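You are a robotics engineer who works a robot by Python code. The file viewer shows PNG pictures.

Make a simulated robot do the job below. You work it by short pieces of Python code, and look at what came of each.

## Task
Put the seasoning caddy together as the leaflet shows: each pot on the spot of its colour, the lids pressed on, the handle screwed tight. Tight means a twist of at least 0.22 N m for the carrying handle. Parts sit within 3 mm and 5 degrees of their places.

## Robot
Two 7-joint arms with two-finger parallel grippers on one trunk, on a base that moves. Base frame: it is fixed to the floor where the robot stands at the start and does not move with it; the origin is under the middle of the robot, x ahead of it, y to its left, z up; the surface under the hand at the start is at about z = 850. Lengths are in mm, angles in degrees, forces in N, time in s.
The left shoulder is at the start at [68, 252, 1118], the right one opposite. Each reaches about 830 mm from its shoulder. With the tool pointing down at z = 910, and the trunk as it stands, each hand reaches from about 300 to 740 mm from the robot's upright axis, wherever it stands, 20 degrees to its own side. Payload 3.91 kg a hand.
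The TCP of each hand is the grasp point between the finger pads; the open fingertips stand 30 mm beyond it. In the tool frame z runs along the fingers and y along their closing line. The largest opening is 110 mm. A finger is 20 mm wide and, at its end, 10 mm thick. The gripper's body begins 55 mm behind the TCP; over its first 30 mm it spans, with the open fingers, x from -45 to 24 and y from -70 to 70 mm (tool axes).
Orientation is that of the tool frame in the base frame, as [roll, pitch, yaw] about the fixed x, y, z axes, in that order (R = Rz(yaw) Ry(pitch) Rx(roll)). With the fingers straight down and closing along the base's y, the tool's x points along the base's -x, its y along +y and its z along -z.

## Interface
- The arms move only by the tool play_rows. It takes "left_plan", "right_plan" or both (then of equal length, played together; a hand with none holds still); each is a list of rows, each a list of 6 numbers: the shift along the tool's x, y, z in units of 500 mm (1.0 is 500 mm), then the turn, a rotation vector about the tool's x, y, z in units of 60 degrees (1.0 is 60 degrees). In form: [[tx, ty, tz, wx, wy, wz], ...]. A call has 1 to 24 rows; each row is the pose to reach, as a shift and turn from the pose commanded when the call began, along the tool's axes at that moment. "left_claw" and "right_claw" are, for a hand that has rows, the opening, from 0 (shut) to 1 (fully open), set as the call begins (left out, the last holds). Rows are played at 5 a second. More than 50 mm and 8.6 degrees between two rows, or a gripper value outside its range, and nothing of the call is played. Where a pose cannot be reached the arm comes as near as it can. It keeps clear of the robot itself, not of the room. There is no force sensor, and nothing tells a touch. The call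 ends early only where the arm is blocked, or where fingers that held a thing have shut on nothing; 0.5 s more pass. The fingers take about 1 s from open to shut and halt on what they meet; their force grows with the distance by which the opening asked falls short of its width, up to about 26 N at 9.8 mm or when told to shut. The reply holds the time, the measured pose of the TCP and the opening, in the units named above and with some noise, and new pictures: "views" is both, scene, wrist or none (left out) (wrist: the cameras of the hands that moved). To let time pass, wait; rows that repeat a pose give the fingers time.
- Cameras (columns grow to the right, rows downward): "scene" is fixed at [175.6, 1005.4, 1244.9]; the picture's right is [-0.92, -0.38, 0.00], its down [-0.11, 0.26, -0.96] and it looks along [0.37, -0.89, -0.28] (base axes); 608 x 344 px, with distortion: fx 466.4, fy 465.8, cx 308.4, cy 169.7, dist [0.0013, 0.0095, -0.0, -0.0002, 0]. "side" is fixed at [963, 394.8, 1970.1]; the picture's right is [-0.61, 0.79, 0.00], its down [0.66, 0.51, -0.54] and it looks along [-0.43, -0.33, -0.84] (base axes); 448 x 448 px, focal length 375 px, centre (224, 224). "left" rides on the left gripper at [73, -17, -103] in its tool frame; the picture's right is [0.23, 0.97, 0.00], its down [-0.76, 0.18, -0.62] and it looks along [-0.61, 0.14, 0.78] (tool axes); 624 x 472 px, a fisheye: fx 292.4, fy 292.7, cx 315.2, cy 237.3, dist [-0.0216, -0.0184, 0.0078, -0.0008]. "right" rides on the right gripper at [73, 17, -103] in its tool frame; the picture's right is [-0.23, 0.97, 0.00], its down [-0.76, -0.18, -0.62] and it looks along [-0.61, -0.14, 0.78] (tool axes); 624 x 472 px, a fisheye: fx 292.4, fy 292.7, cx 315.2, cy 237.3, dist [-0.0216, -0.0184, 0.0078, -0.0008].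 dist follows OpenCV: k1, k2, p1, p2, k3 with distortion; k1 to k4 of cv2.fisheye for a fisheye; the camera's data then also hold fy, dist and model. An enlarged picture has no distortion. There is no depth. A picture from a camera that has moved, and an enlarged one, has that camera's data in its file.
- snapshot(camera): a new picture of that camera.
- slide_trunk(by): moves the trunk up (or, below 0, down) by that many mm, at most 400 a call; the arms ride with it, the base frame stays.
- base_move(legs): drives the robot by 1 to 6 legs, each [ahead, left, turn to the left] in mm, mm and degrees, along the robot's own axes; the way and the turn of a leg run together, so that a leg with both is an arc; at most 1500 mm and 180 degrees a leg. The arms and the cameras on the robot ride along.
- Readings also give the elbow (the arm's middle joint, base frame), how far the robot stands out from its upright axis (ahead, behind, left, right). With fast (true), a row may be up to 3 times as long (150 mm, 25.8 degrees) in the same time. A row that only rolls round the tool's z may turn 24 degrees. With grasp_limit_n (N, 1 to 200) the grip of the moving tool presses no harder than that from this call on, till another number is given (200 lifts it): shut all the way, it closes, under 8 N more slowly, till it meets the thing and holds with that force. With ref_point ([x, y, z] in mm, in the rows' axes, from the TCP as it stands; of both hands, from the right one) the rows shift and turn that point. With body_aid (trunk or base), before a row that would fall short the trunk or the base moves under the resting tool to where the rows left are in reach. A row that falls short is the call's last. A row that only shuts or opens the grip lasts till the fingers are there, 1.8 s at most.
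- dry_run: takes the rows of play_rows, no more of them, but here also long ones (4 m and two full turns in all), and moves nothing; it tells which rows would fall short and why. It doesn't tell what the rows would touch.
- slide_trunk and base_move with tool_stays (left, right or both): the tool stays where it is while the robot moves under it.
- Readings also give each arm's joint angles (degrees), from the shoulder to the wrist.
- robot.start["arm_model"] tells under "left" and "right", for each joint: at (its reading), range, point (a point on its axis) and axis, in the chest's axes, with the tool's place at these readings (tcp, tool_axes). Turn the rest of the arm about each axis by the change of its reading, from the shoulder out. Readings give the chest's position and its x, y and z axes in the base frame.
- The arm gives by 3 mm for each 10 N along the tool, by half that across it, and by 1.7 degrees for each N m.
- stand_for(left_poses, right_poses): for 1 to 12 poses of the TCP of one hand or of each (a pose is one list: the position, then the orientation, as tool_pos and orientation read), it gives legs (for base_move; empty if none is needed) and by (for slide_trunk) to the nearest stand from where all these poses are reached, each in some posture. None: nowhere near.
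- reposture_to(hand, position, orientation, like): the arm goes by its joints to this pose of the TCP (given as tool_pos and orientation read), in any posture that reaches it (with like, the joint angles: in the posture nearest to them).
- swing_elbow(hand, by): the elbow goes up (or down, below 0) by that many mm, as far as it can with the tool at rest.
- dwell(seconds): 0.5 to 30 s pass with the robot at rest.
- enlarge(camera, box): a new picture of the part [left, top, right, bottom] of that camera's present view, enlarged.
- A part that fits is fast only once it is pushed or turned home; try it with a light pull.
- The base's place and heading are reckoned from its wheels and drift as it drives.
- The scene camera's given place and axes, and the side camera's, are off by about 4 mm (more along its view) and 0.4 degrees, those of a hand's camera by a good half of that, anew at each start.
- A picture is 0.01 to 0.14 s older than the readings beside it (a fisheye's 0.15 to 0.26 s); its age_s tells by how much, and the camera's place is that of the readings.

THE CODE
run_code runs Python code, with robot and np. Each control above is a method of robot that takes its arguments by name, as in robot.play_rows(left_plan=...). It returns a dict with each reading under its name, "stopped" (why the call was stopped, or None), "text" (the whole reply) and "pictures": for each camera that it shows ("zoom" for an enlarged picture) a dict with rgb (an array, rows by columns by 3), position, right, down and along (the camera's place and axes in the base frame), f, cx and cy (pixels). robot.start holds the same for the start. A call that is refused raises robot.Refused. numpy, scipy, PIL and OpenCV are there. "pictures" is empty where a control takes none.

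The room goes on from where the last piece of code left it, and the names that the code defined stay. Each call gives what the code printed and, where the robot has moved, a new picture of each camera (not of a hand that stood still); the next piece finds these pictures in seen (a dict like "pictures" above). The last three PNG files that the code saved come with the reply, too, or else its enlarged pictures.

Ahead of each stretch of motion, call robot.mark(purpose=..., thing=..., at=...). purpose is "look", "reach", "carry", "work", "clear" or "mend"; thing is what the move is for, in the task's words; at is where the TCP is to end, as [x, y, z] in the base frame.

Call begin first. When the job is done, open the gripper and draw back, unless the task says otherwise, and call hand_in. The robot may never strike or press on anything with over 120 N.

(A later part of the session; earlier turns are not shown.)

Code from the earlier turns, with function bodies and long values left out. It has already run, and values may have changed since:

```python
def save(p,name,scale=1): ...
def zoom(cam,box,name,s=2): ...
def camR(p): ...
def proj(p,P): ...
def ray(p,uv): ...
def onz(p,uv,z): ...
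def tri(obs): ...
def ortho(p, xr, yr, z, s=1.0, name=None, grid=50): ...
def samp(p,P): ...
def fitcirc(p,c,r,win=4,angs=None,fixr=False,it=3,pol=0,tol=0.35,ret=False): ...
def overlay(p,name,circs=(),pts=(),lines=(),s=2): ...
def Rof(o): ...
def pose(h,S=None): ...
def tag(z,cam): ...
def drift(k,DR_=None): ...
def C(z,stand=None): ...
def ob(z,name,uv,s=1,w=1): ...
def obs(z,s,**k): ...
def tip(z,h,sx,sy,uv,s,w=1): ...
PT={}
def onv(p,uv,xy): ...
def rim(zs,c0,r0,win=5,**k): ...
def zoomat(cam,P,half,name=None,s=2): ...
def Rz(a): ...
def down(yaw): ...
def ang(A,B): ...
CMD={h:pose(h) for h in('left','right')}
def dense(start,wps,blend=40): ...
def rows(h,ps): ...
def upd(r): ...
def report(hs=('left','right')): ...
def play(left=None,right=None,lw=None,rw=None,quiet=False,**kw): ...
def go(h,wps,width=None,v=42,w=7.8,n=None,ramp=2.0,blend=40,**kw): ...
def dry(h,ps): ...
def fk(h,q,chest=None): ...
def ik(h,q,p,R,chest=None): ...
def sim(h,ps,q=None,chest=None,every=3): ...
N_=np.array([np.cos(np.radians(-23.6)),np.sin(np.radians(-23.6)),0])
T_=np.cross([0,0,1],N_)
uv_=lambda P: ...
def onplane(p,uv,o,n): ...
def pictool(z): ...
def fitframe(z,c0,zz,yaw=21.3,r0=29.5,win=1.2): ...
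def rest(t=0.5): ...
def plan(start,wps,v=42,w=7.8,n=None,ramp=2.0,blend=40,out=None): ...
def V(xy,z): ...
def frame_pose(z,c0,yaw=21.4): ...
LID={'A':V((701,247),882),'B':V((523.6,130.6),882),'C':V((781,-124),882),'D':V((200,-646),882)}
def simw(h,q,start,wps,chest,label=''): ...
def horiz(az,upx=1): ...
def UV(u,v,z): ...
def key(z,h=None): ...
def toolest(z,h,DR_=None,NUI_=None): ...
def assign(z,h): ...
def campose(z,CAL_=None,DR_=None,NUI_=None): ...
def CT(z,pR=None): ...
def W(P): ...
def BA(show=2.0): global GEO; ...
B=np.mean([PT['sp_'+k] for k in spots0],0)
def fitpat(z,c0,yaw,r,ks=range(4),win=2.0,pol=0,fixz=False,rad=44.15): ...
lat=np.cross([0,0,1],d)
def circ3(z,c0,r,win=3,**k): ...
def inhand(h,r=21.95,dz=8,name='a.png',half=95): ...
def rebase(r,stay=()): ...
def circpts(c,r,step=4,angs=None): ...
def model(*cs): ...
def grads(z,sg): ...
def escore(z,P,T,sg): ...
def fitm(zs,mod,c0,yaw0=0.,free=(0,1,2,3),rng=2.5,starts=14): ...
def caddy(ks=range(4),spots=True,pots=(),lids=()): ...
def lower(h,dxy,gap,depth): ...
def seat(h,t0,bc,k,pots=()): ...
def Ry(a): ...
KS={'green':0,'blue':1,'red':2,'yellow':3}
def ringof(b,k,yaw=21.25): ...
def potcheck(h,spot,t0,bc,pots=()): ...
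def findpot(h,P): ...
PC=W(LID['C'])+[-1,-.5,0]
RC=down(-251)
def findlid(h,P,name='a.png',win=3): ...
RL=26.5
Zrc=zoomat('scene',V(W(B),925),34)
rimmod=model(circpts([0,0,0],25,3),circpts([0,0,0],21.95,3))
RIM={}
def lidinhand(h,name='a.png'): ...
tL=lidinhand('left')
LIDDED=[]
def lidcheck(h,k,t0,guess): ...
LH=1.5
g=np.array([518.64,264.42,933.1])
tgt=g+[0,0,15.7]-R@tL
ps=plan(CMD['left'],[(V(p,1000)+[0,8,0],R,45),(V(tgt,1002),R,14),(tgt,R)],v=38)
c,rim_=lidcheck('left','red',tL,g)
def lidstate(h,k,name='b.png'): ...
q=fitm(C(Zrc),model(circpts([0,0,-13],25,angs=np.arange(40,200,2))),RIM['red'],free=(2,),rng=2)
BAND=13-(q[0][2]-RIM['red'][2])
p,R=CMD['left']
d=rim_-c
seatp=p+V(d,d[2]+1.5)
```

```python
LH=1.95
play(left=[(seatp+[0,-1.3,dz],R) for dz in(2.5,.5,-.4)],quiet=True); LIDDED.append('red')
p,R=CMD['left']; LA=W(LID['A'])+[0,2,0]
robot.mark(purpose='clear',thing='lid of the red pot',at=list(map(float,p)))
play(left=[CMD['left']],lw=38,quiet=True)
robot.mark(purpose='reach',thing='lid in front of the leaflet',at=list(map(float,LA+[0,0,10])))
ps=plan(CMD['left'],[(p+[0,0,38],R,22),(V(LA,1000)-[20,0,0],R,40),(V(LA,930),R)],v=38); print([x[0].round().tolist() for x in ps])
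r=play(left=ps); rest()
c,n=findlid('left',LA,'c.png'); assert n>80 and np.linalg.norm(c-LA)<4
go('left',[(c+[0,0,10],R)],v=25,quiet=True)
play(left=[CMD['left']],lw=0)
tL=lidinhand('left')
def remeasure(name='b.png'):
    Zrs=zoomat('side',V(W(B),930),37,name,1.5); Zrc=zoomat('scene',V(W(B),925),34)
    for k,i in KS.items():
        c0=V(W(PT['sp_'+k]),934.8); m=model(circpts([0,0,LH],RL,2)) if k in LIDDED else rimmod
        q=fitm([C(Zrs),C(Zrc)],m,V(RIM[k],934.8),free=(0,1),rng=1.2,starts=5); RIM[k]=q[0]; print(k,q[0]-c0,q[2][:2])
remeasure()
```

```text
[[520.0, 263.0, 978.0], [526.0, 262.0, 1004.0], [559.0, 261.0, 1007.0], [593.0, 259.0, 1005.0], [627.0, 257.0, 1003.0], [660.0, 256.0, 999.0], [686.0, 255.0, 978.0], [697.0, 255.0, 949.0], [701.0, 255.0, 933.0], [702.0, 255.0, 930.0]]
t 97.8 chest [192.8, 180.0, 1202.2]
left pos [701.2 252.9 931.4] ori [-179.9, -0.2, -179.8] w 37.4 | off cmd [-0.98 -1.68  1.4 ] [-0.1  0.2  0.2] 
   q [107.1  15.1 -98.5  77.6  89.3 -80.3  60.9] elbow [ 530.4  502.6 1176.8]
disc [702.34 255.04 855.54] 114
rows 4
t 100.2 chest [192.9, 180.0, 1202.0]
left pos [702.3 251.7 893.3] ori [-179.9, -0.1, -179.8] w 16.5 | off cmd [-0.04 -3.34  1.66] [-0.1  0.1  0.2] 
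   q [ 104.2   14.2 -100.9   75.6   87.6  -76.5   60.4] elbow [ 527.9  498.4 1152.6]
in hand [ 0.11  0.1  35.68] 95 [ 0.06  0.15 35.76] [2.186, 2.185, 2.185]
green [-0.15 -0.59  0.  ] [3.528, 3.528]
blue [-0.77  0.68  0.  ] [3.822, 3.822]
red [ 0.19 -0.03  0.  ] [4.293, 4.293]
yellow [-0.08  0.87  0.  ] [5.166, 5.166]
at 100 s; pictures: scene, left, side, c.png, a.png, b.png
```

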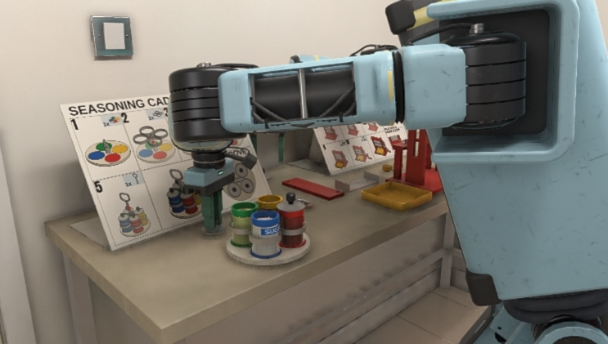

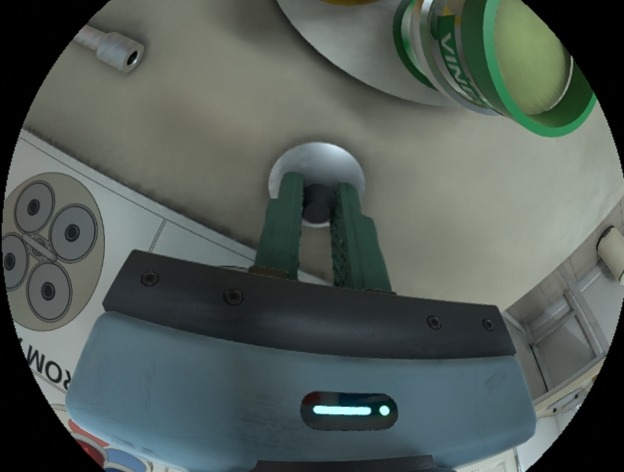

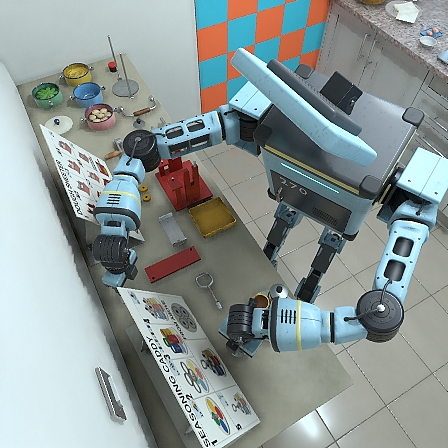

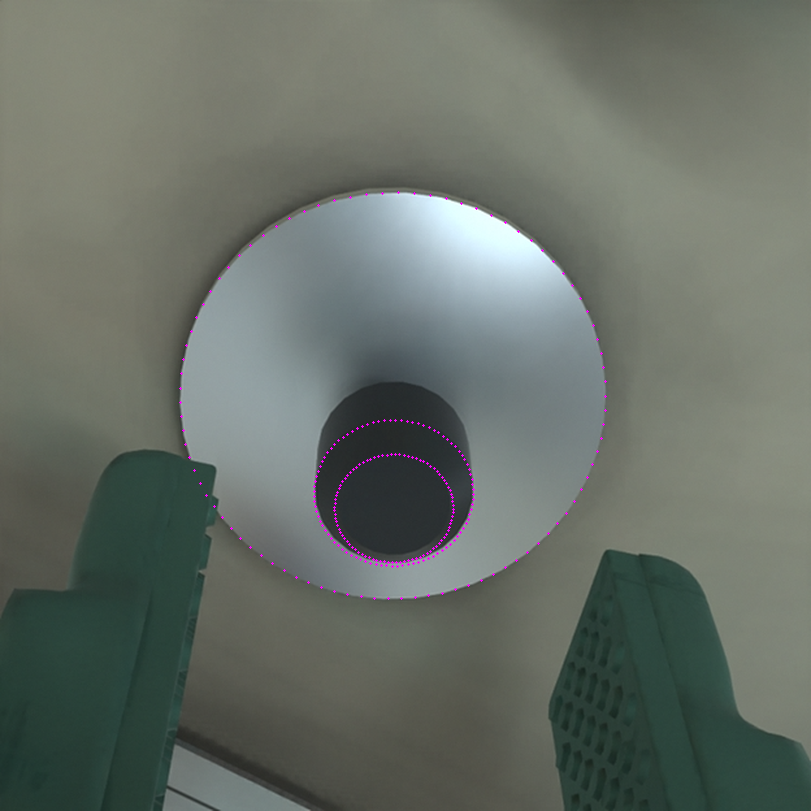

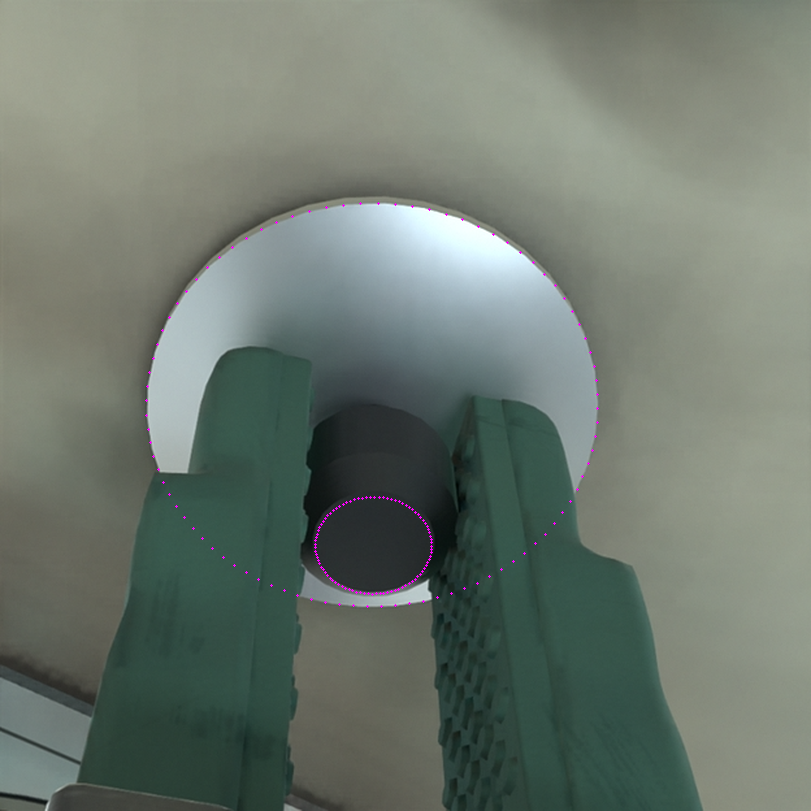

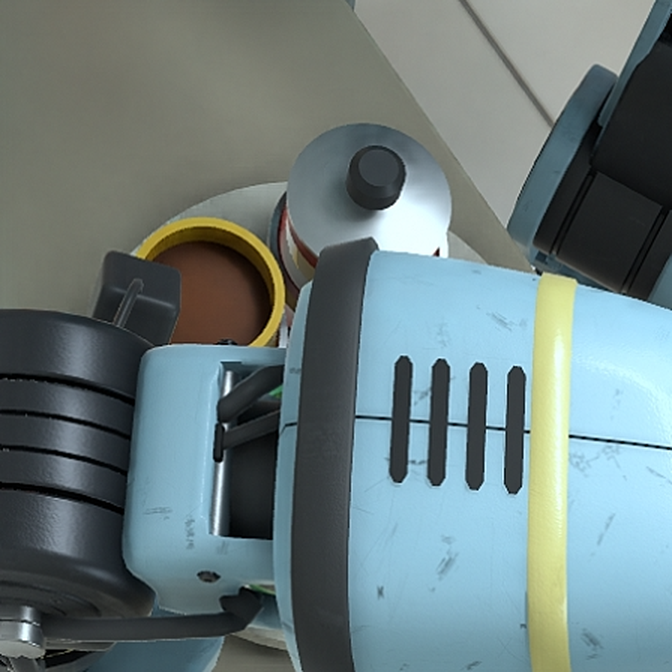

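```python
p,R=CMD['left']; g=RIM['blue']+[.6,.8,-.8]; tgt=g+[0,0,15.7]-R@tL
ps=plan(CMD['left'],[(V(p,1000)+[-6,3,0],R,45),(V(tgt,1002),R,14),(tgt,R)],v=38); print([x[0].round().tolist() for x in ps])
robot.mark(purpose='carry',thing='lid to the blue pot',at=list(map(float,tgt-[0,0,13.7])))
play(left=ps); rest()
c,rim_=lidcheck('left','blue',tL,g)
```

```text
[[702.0, 255.0, 898.0], [700.0, 256.0, 927.0], [698.0, 257.0, 963.0], [682.0, 264.0, 993.0], [650.0, 277.0, 1001.0], [617.0, 291.0, 1001.0], [584.0, 304.0, 1001.0], [554.0, 316.0, 1002.0], [545.0, 320.0, 989.0], [545.0, 320.0, 985.0]]
t 102.6 chest [192.3, 180.4, 1204.3]
left pos [543.7 318.3 986.5] ori [-179.9, -0.2, -179.8] w 16.5 | off cmd [-1.16 -1.82  1.12] [-0.1  0.2  0.2] 
   q [113.6  36.9 -97.9 122.3  89.6 -83.6  83.5] elbow [ 479.3  619.4 1212.8]
in hand [ 0.03  0.12 35.88] 90 [ 0.02  0.15 35.88] [2.032, 2.032, 2.032]
rim [544.57 320.7  933.94] -0.22 [1.769, 1.768, 1.768, 1.768] disc-rim [ 0.26 -0.46 15.56]
scene disc-rim [ 0.83 -1.43 15.56] lat 0.0644636140974071 hand lat 0.018783134598982232
at 103 s; pictures: scene, left, side, a.png, b.png
```

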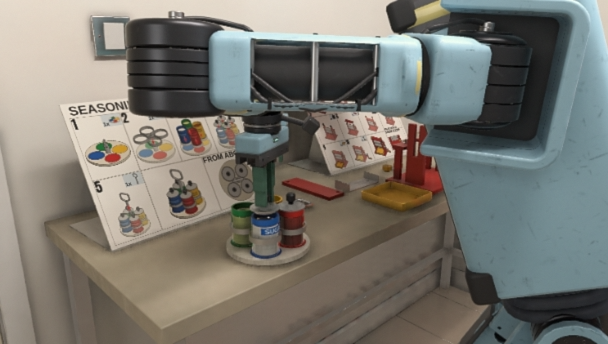

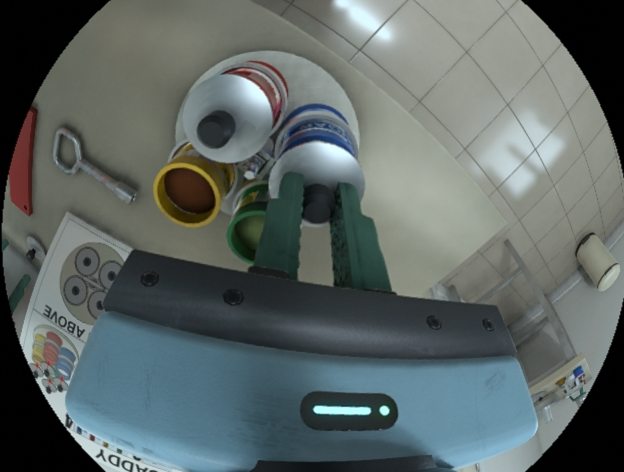

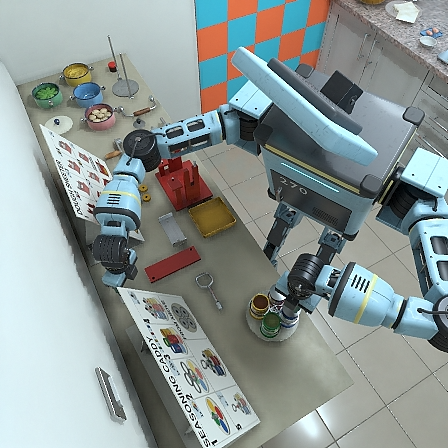

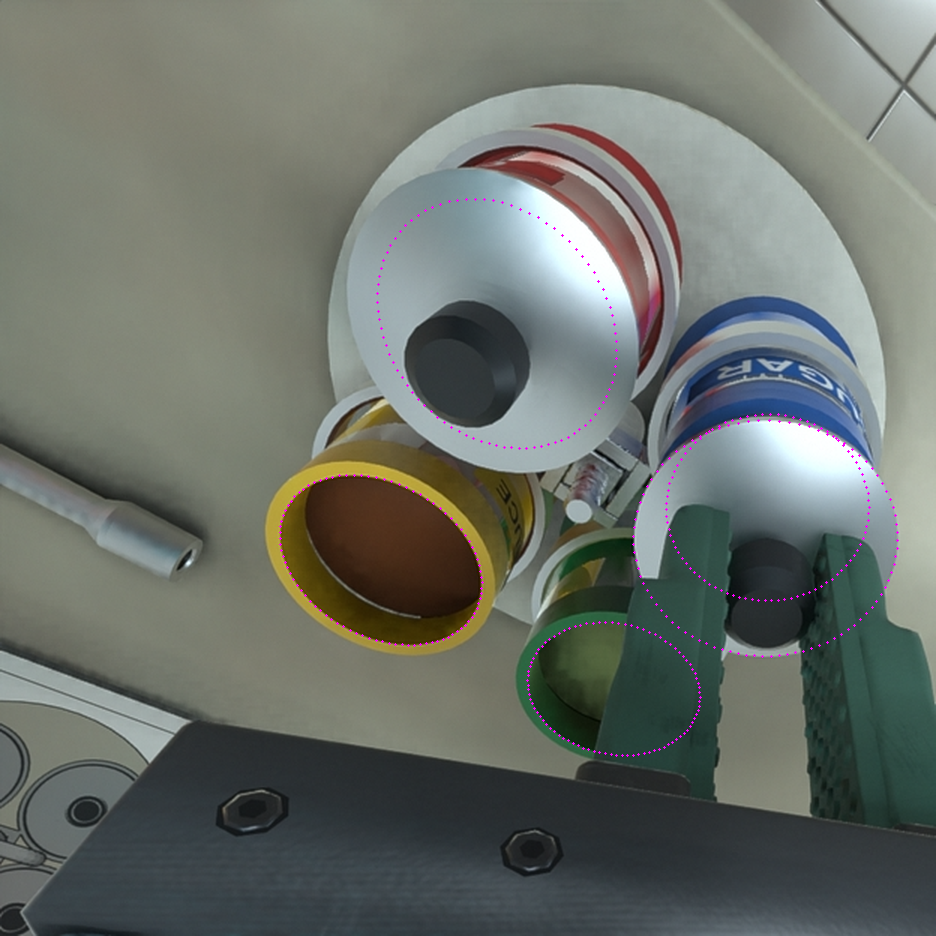

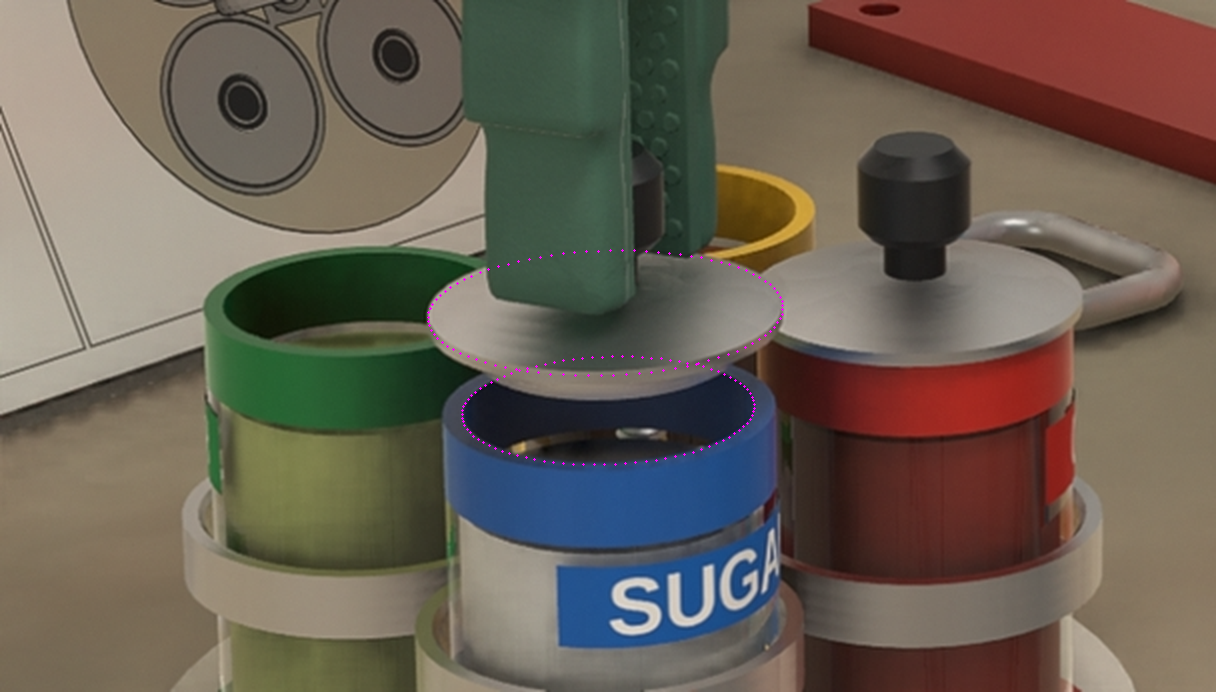

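```python
def presslid(h,k,c,rim_):
    p,R=CMD[h]; d=rim_-c; seatp=p+V(d,d[2]+1.6)
    robot.mark(purpose='work',thing='press the lid on the %s pot'%k,at=list(map(float,seatp)))
    r=play(**{h:[(seatp+[0,0,dz],R) for dz in(11,7,4,1.5,-1,-3.5,-5.5,-6.7,-7)]}); assert not r['stopped']
    lidstate(None,k,'a.png')
    play(**{h:[(seatp+[0,0,dz],R) for dz in(-2,2,4,4.5)]},quiet=True)
    lidstate(h,k); return seatp
seatp=presslid('left','blue',c,rim_)
```

```text
t 104.9 chest [190.4, 180.3, 1203.7]
left pos [543.9 318.6 973.3] ori [-179.8, 0.1, -179.8] w 16.5 | off cmd [-0.7  -1.98  8.88] [-0.2 -0.1  0.2] 
   q [111.9  36.8 -98.7 121.9  87.4 -82.6  83.4] elbow [ 478.8  618.8 1201.9]
disc - rim0 [0.88 0.   2.01] [2.286, 2.286]  pot lift 11.33 [2.601, 2.6]
disc - rim0 [1.04 0.   5.03] [2.287, 2.287]  pot lift 3.13 [2.377, 2.377]
in hand [ 0.05  0.16 35.9 ] 89 [ 0.03  0.19 35.95] [2.008, 2.008, 2.007]
at 106 s; pictures: scene, left, side, a.png, b.png
```

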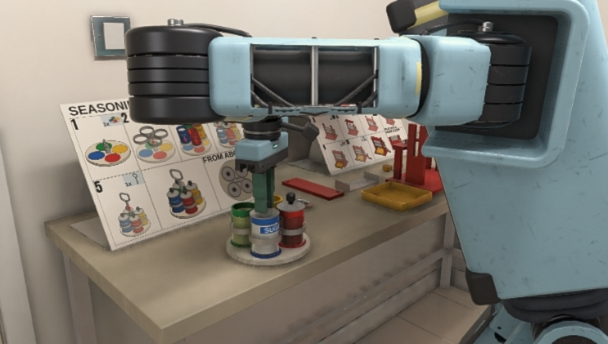

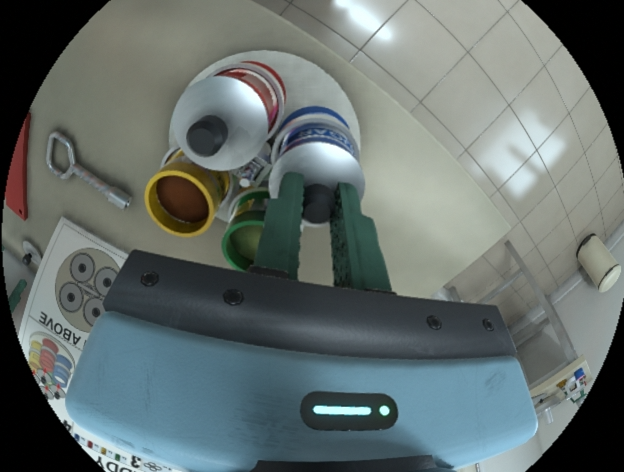

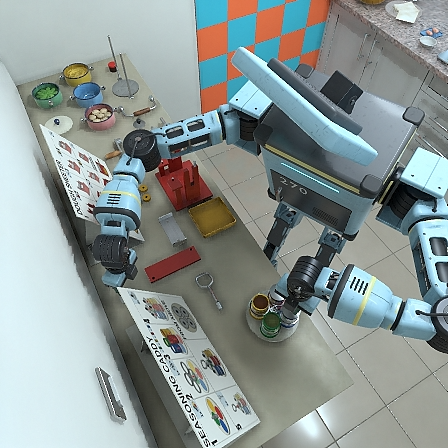

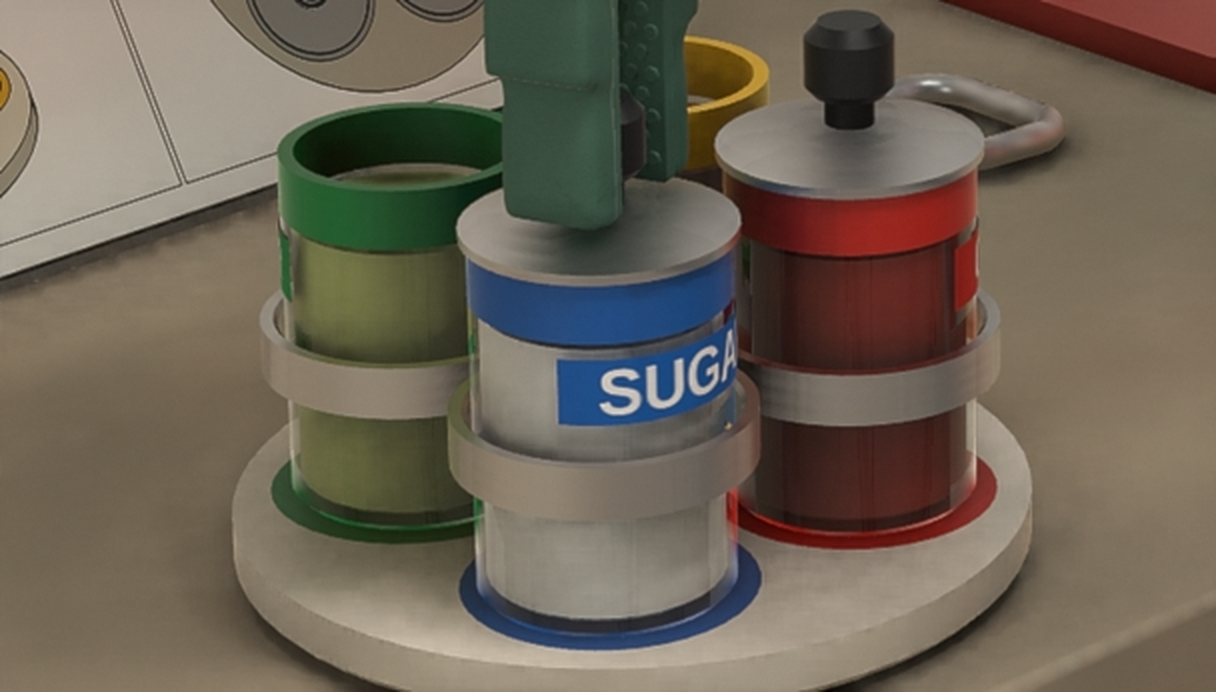

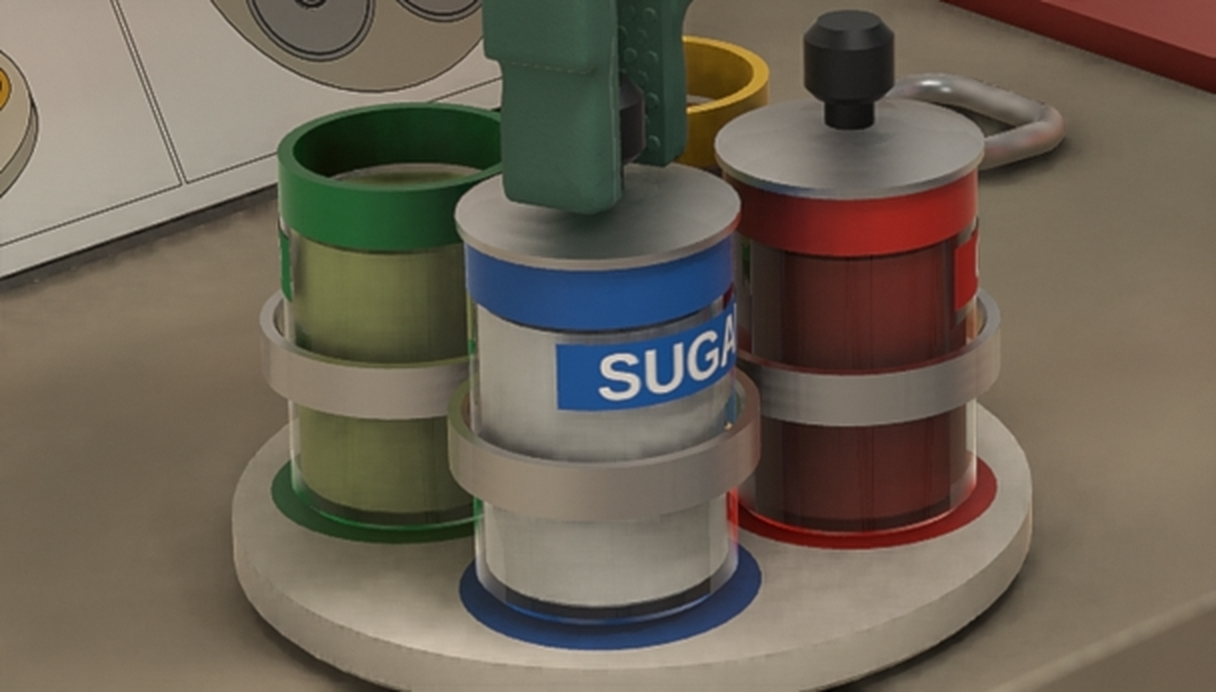

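```python
R=CMD['left'][1]; play(left=[(seatp+[-.2,-.3,dz],R) for dz in(2.8,1,.3)],quiet=True); LIDDED.append('blue')
p,R=CMD['left']
robot.mark(purpose='clear',thing='lid of the blue pot',at=[690,525,1030])
play(left=[CMD['left']],lw=38,quiet=True)
r=go('left',[(p+[0,0,45],R,22),(V((690,525),1030),down(62))]); assert not r['stopped']
c,n=findlid('right',PC,'c.png'); assert n>80 and np.linalg.norm(c-PC)<4
robot.mark(purpose='reach',thing='lid behind the leaflet',at=list(map(float,c+[0,0,10])))
r=go('right',[(c+[0,0,38],RC,10),(c+[0,0,10],RC)],width=38,v=20); assert not r['stopped'] and np.linalg.norm(pose('right')[0]-CMD['right'][0])<4.5
play(right=[CMD['right']],rw=0)
tL=lidinhand('right'); remeasure()
```

```text
rows 12
t 110.2 chest [192.4, 181.0, 1203.5]
left pos [ 691.4  522.  1030.4] ori [179.9, -0.1, -118.0] w 37.6 | off cmd [ 1.4 -3.   0.4] [-0.04  0.14 -0.  ] 
   q [118.3  50.7 -97.9  89.2  95.5 -88.7  98.1] elbow [ 424.8  679.8 1225.9]
disc [ 784.78 -118.34  855.36] 120
rows 6
t 111.7 chest [192.4, 181.1, 1203.5]
right pos [ 785.  -118.1  892.9] ori [-179.7, 0.1, -71.0] w 38.3 | off cmd [0.22 0.24 1.44] [ 0.19 -0.25 -0.  ] 
   q [100.4  36.6 -93.3  62.5 -92.8  78.1  99.3] elbow [ 508.  -233.8 1150.2]
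t 112.2 chest [192.3, 181.1, 1203.5]
right pos [ 785.  -118.2  893. ] ori [-179.7, 0.1, -71.0] w 16.4 | off cmd [0.22 0.14 1.54] [ 0.19 -0.25 -0.  ] 
   q [100.4  36.6 -93.3  62.5 -92.8  78.1  99.3] elbow [ 509.7 -237.2 1145.3]
in hand [-0.83  0.8  36.07] 81 [-0.98  0.75 36.21] [2.079, 2.079, 2.079]
green [-0.15 -0.4   0.  ] [5.08, 5.08]
blue [-0.73  1.33  0.  ] [5.394, 5.394]
red [ 0.23 -0.01  0.  ] [4.924, 4.924]
yellow [-0.01  0.89  0.  ] [5.806, 5.806]
at 112 s; pictures: scene, right, left, side, c.png, a.png, b.png
```

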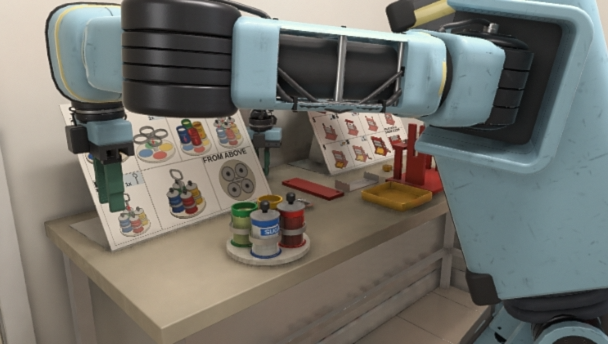

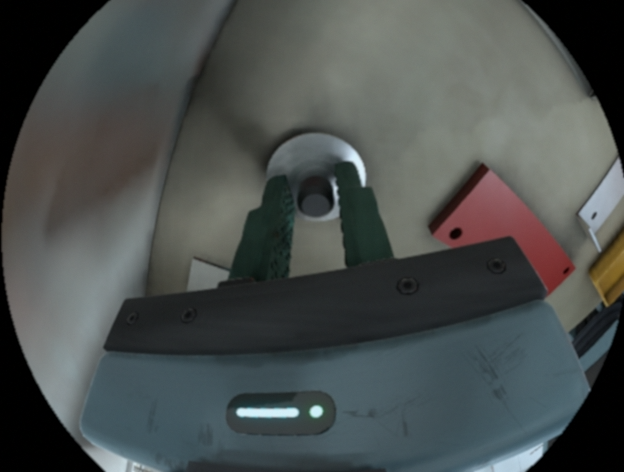

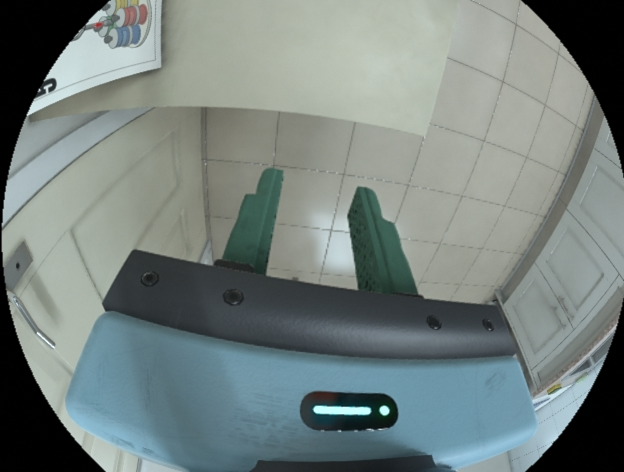

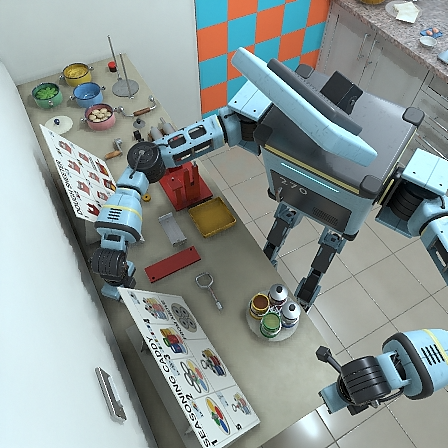

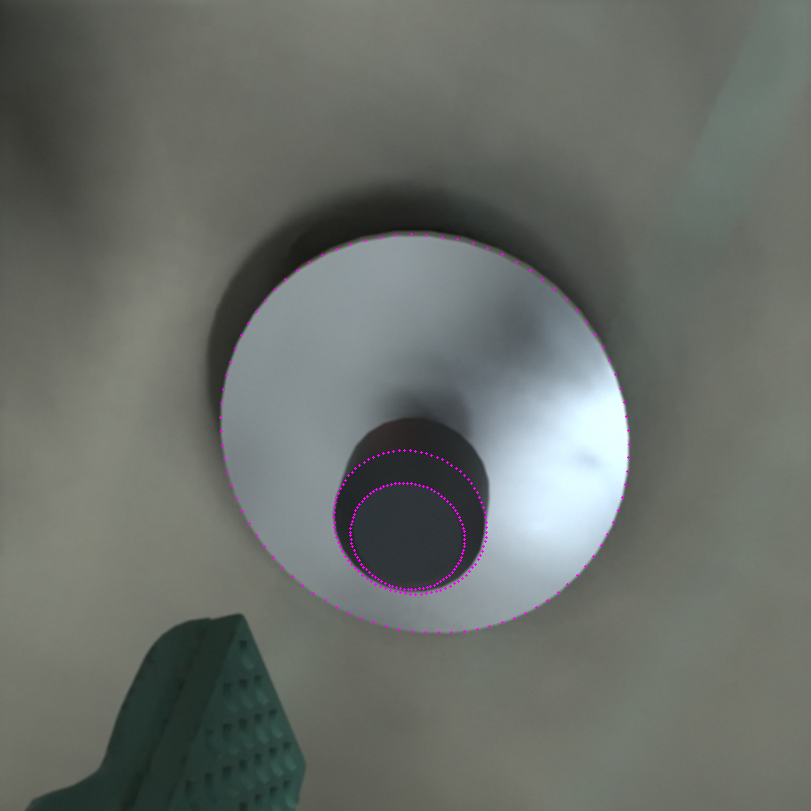

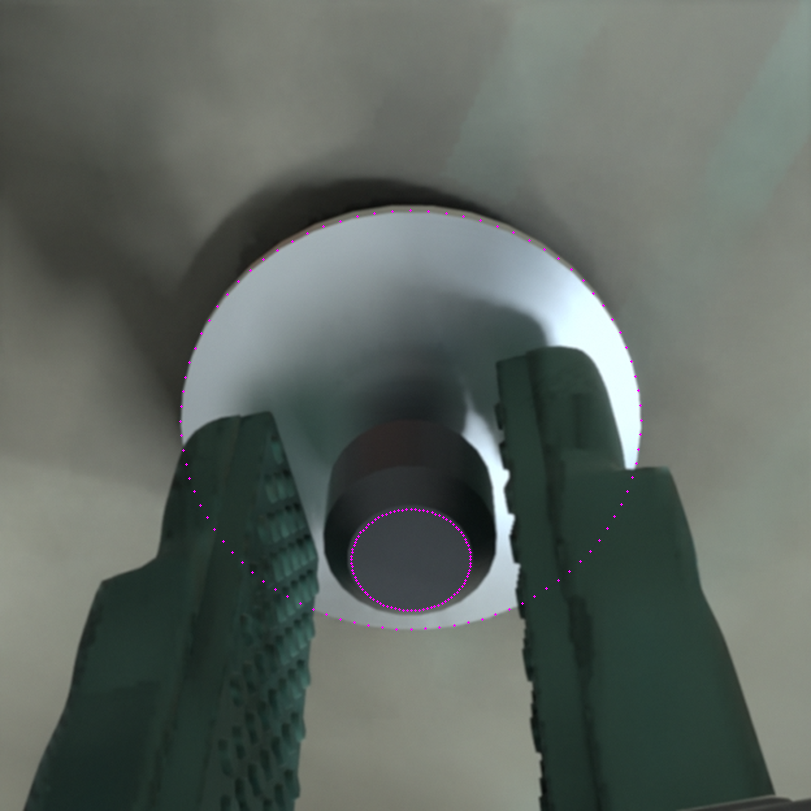

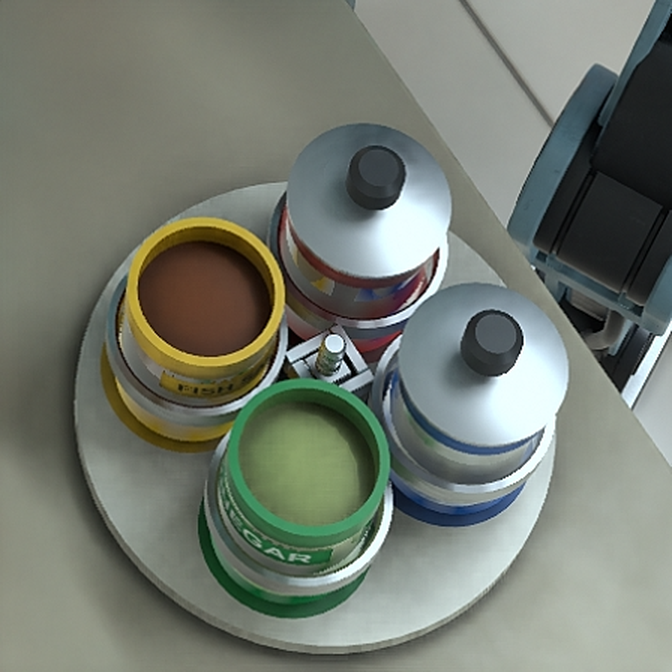

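```python
tL=np.array([-.8,.1,36.1]); p,R=CMD['right']; R2=down(-238); g=RIM['green']+[-1.2,-.5,0]; tgt=g+[0,0,15.7]-R2@tL
ps=plan(CMD['right'],[(p-N_*12-T_*6+[0,0,45],R,25),(p-N_*150-T_*20+[0,0,95],down(-249),70),(V(tgt,1002),R2,14),(tgt,R2)],v=42)
r=robot.dry_run(right_plan=rows('right',ps+[(tgt-[0,0,22],R2)])); print(r['text']); assert 'every row' in r['text']
robot.mark(purpose='carry',thing='lid to the green pot',at=list(map(float,tgt-[0,0,13.7])))
play(right=ps); rest()
c,rim_=lidcheck('right','green',tL,g)
```

```text
every row is in reach
t 115.7 chest [192.4, 180.9, 1203.4]
right pos [601.6 293.  986.4] ori [-179.9, -0.3, -58.0] w 16.4 | off cmd [ 0.4   0.97 -0.2 ] [-0.2  -0.24  0.  ] 
   q [108.5  -3.2 -91.4  80.4 -91.7  88.6 143.5] elbow [ 548.   -11.4 1184.8]
in hand [-0.47  0.1  36.48] 73 [-0.39  0.14 35.96] [1.762, 1.762, 1.762]
rim [600.37 292.51 934.89] 0.04 [1.695, 1.693, 1.693, 1.693] disc-rim [ 0.49 -0.13 15.23]
scene disc-rim [ 0.57 -0.74 15.23] lat 0.1633120815515274 hand lat 0.3735086463620911
at 116 s; pictures: scene, right, side, a.png, b.png
```

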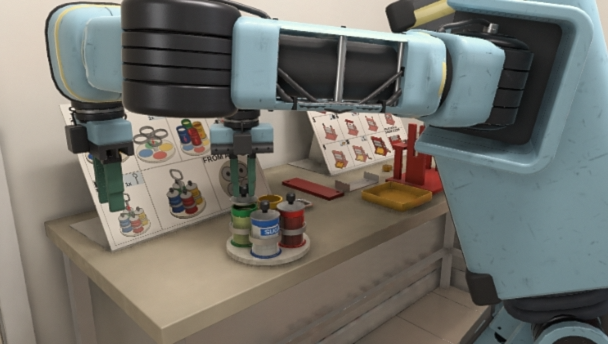

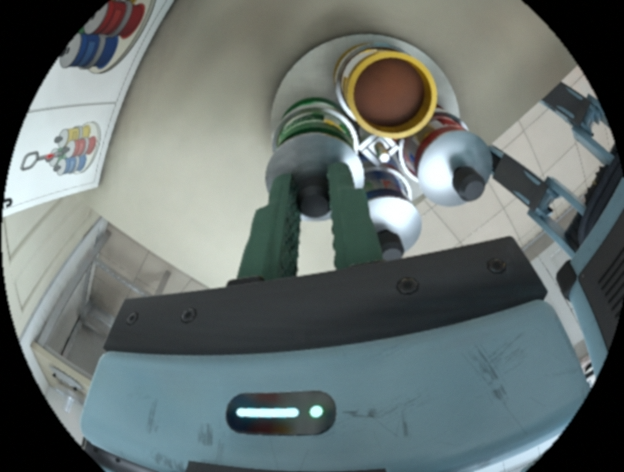

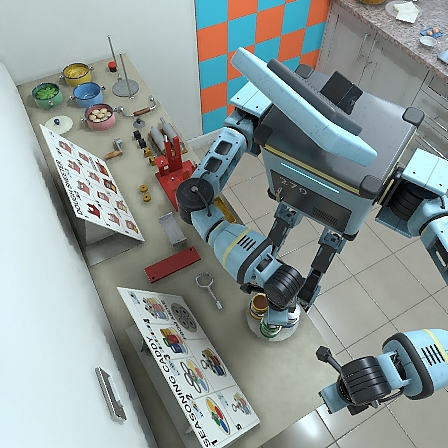

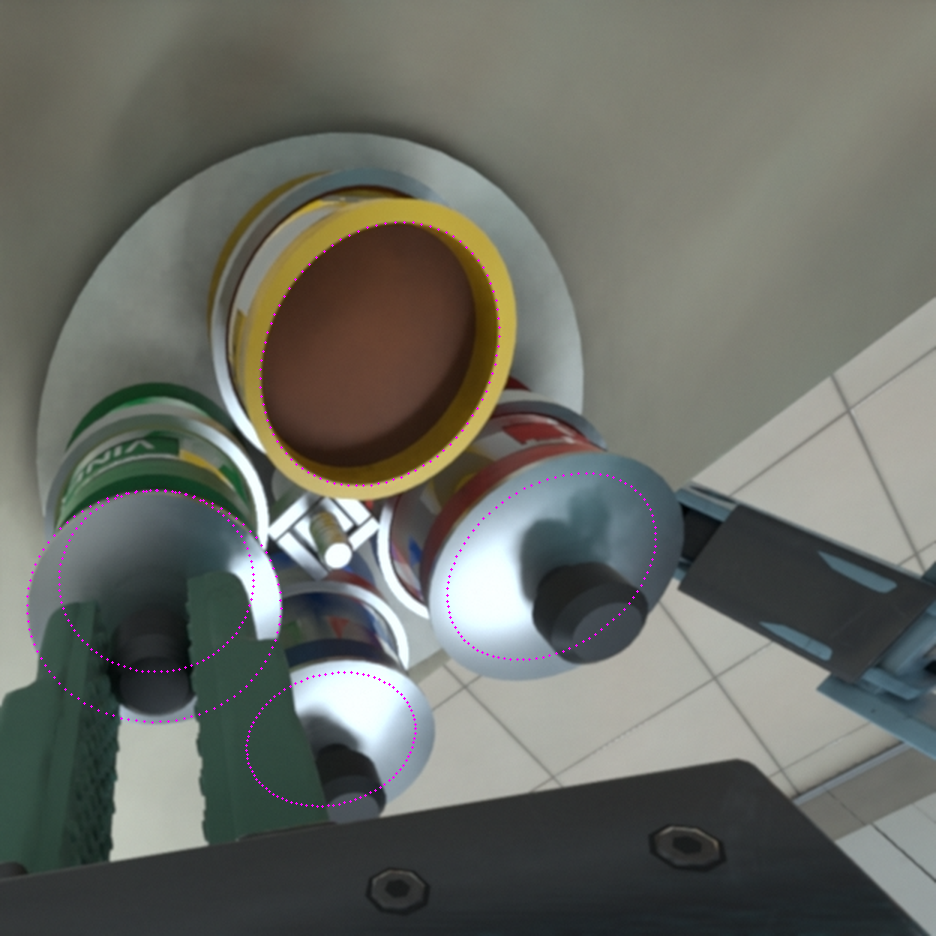

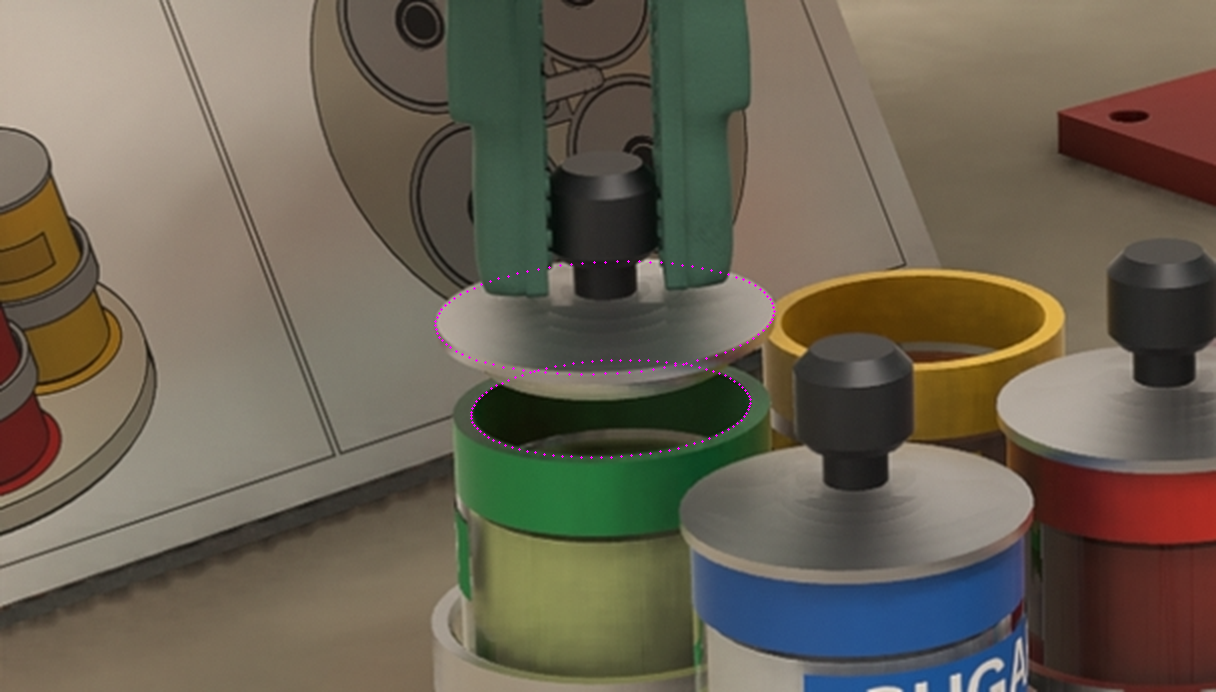

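```python
seatp=presslid('right','green',c,rim_+[.1,.1,0])
p,R=CMD['right']; PD=W(LID['D']); RD_=down(-238)
psD=plan((seatp,R),[(seatp+[0,0,45],R,22),(UV(565,60,1015),R,150),(UV(565,-330,1012),R,110),(V(PD,985),RD_,30),(V(PD,932),RD_)],v=48); print(len(psD)); sim('right',psD+[(PD+[0,0,10],RD_)],every=4)
print([(uv_(x[0]).round().tolist(),round(x[0][2])) for x in psD])
dry('right',psD[1::2]+[psD[-1],(PD+[0,0,10],RD_)])
```

```text
t 118.1 chest [191.9, 180.9, 1203.5]
right pos [600.6 291.7 973.6] ori [-179.6, -0.1, -58.2] w 16.4 | off cmd [-0.21 -0.56  7.63] [ 0.13 -0.39 -0.2 ] 
   q [107.2  -3.1 -92.3  80.6 -92.9  87.3 143.8] elbow [ 547.2  -10.2 1177.3]
disc - rim0 [-1.04  0.    1.68] [2.091, 2.091]  pot lift 11.09 [2.586, 2.586]
disc - rim0 [-1.97  0.    6.29] [2.074, 2.074]  pot lift 3.47 [1.659, 1.659]
in hand [-0.79  0.14 36.11] 77 [-1.06  0.06 36.34] [1.646, 1.581, 1.58]
27
3 [ 588.  189. 1017.] q [111.  15. -89. 102. -89.  91. 147.] err 0.0 elbow [ 551. -117. 1201.]
7 [ 564.    4. 1016.] q [110.  48. -89. 125. -89.  91. 136.] err 0.0 elbow [ 471. -290. 1199.]
11 [ 528. -179. 1015.] q [110.  82. -88. 130. -89.  91. 107.] err 0.0 elbow [ 306. -393. 1197.]
15 [ 462. -354. 1013.] q [110. 108. -89. 120. -89.  91.  72.] err 0.0 elbow [ 156. -398. 1198.]
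19 [ 374. -518. 1009.] q [110. 119. -89.  96. -90.  90.  37.] err 0.0 elbow [  97. -381. 1197.]
23 [ 226. -629.  988.] q [111. 125. -93.  70. -89.  87.   5.] err 0.0 elbow [  65. -366. 1192.]
27 [ 204. -643.  892.] q [ 121.  123. -112.   60.  -89.   76.   -2.] err 0.0 elbow [  79. -370. 1156.]
[([434.0, 508.0], 982), ([437.0, 498.0], 1016), ([450.0, 454.0], 1018), ([463.0, 409.0], 1017), ([476.0, 364.0], 1017), ([489.0, 319.0], 1017), ([502.0, 274.0], 1016), ([515.0, 229.0], 1016), ([528.0, 184.0], 1016), ([540.0, 139.0], 1016), ([549.0, 93.0], 1015), ([556.0, 47.0], 1015), ([561.0, 1.0], 1015), ([564.0, -46.0], 1014), ([565.0, -93.0], 1014), ([565.0, -139.0], 1013), ([565.0, -186.0], 1013), ([565.0, -233.0], 1013), ([560.0, -279.0], 1011), ([550.0, -325.0], 1009), ([533.0, -368.0], 1005), ([511.0, -409.0], 1000), ([485.0, -447.0], 994), ([459.0, -486.0], 988), ([444.0, -507.0], 959), ([444.0, -507.0], 936), ([444.0, -507.0], 932)]
every row is in reach
at 119 s; pictures: scene, right, side, a.png, b.png
```

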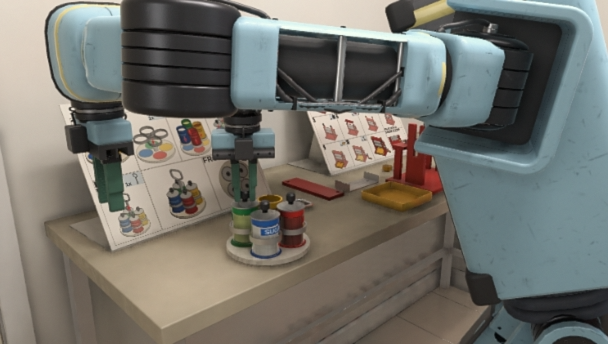

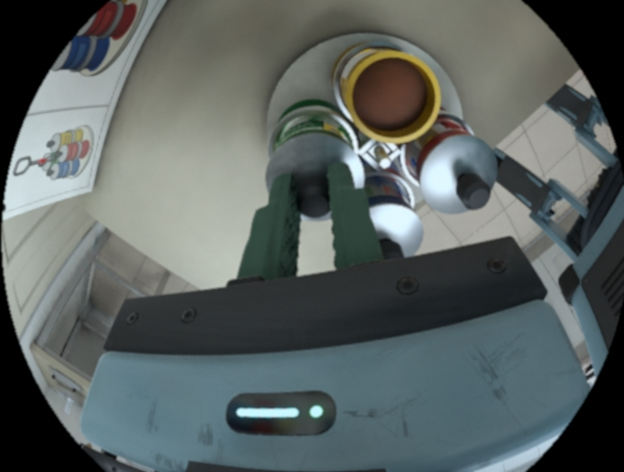

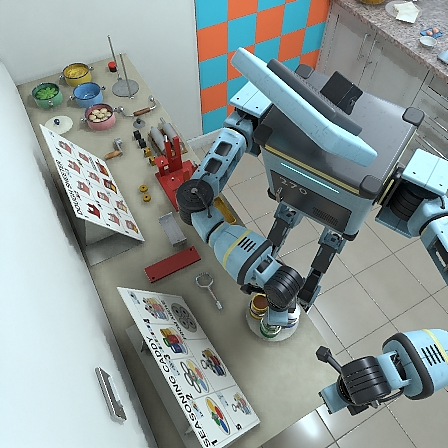

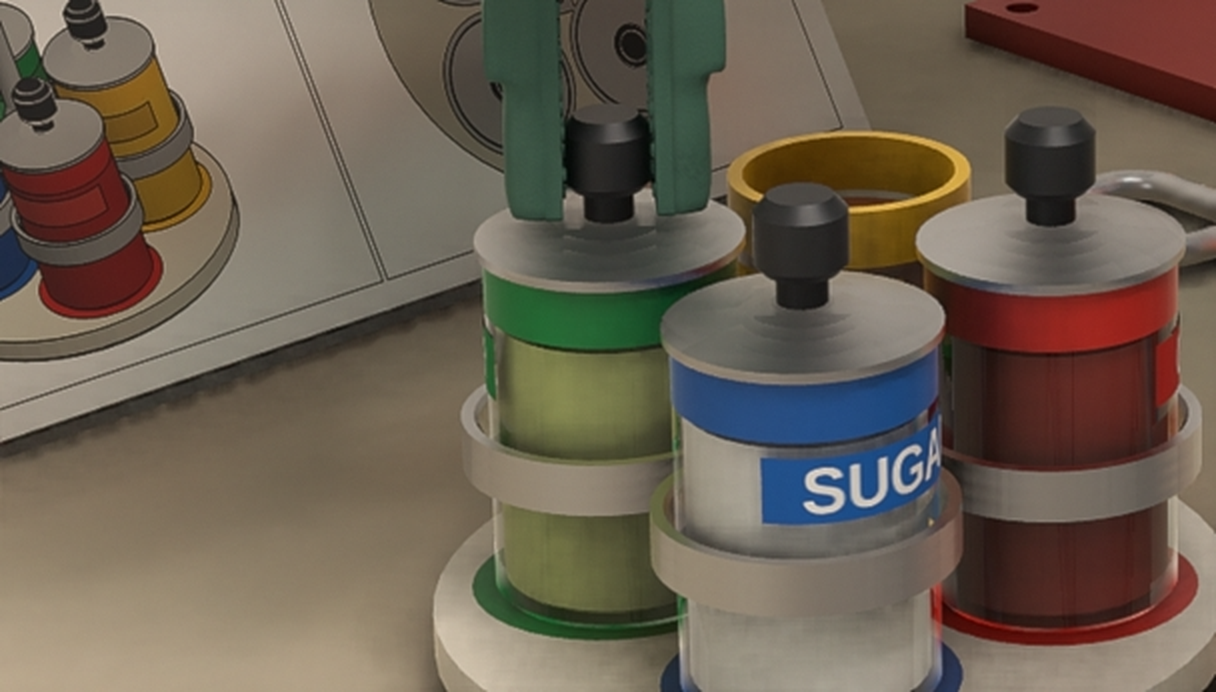

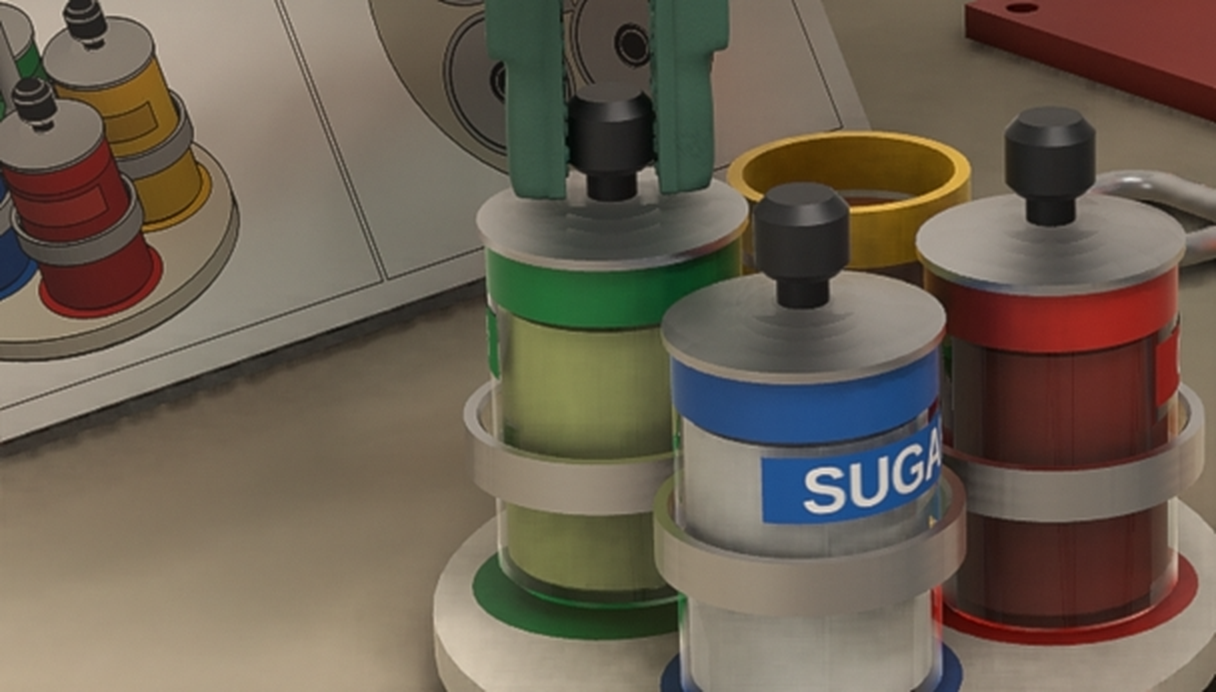

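```python
play(right=[(seatp+lat*1.4+[0,0,dz],R) for dz in(2.6,.6,-.3)],quiet=True); LIDDED.append('green'); p,R=CMD['right']
psD=plan((p,R),[(p+[0,0,42],R,22),(UV(560,40,1014),R,150),(UV(558,-300,1008),R,110),(UV(478,-462,972),R)],v=49,ramp=1.6,out=2.4); print(len(psD))
robot.mark(purpose='clear',thing='lid of the green pot',at=list(map(float,p)))
play(right=[CMD['right']],rw=40,quiet=True)
robot.mark(purpose='reach',thing='lid at the far right',at=list(map(float,PD+[0,0,10])))
r=play(right=psD); rest()
c,n=findlid('right',PD,'c.png',win=6); print(c-PD); remeasure()
```

```text
24
t 126.3 chest [192.3, 181.1, 1203.9]
right pos [ 253.6 -614.8  970.4] ori [-179.8, -0.1, -58.0] w 39.8 | off cmd [ 0.54 -0.07 -1.6 ] [ 0.02 -0.22  0.  ] 
   q [111.9 123.9 -96.8  74.2 -89.4  84.4  10.2] elbow [  68.6 -369.6 1189.7]
disc [ 202.53 -641.33  859.82] 120
[-1.11  1.19  4.12]
green [-0.81  0.64  0.  ] [5.046, 5.045]
blue [-0.79  1.05  0.  ] [5.399, 5.399]
red [ 0.23 -0.01  0.  ] [5.172, 5.171]
yellow [-0.01  0.89  0.  ] [5.853, 5.852]
at 127 s; pictures: scene, right, side, c.png, b.png
```

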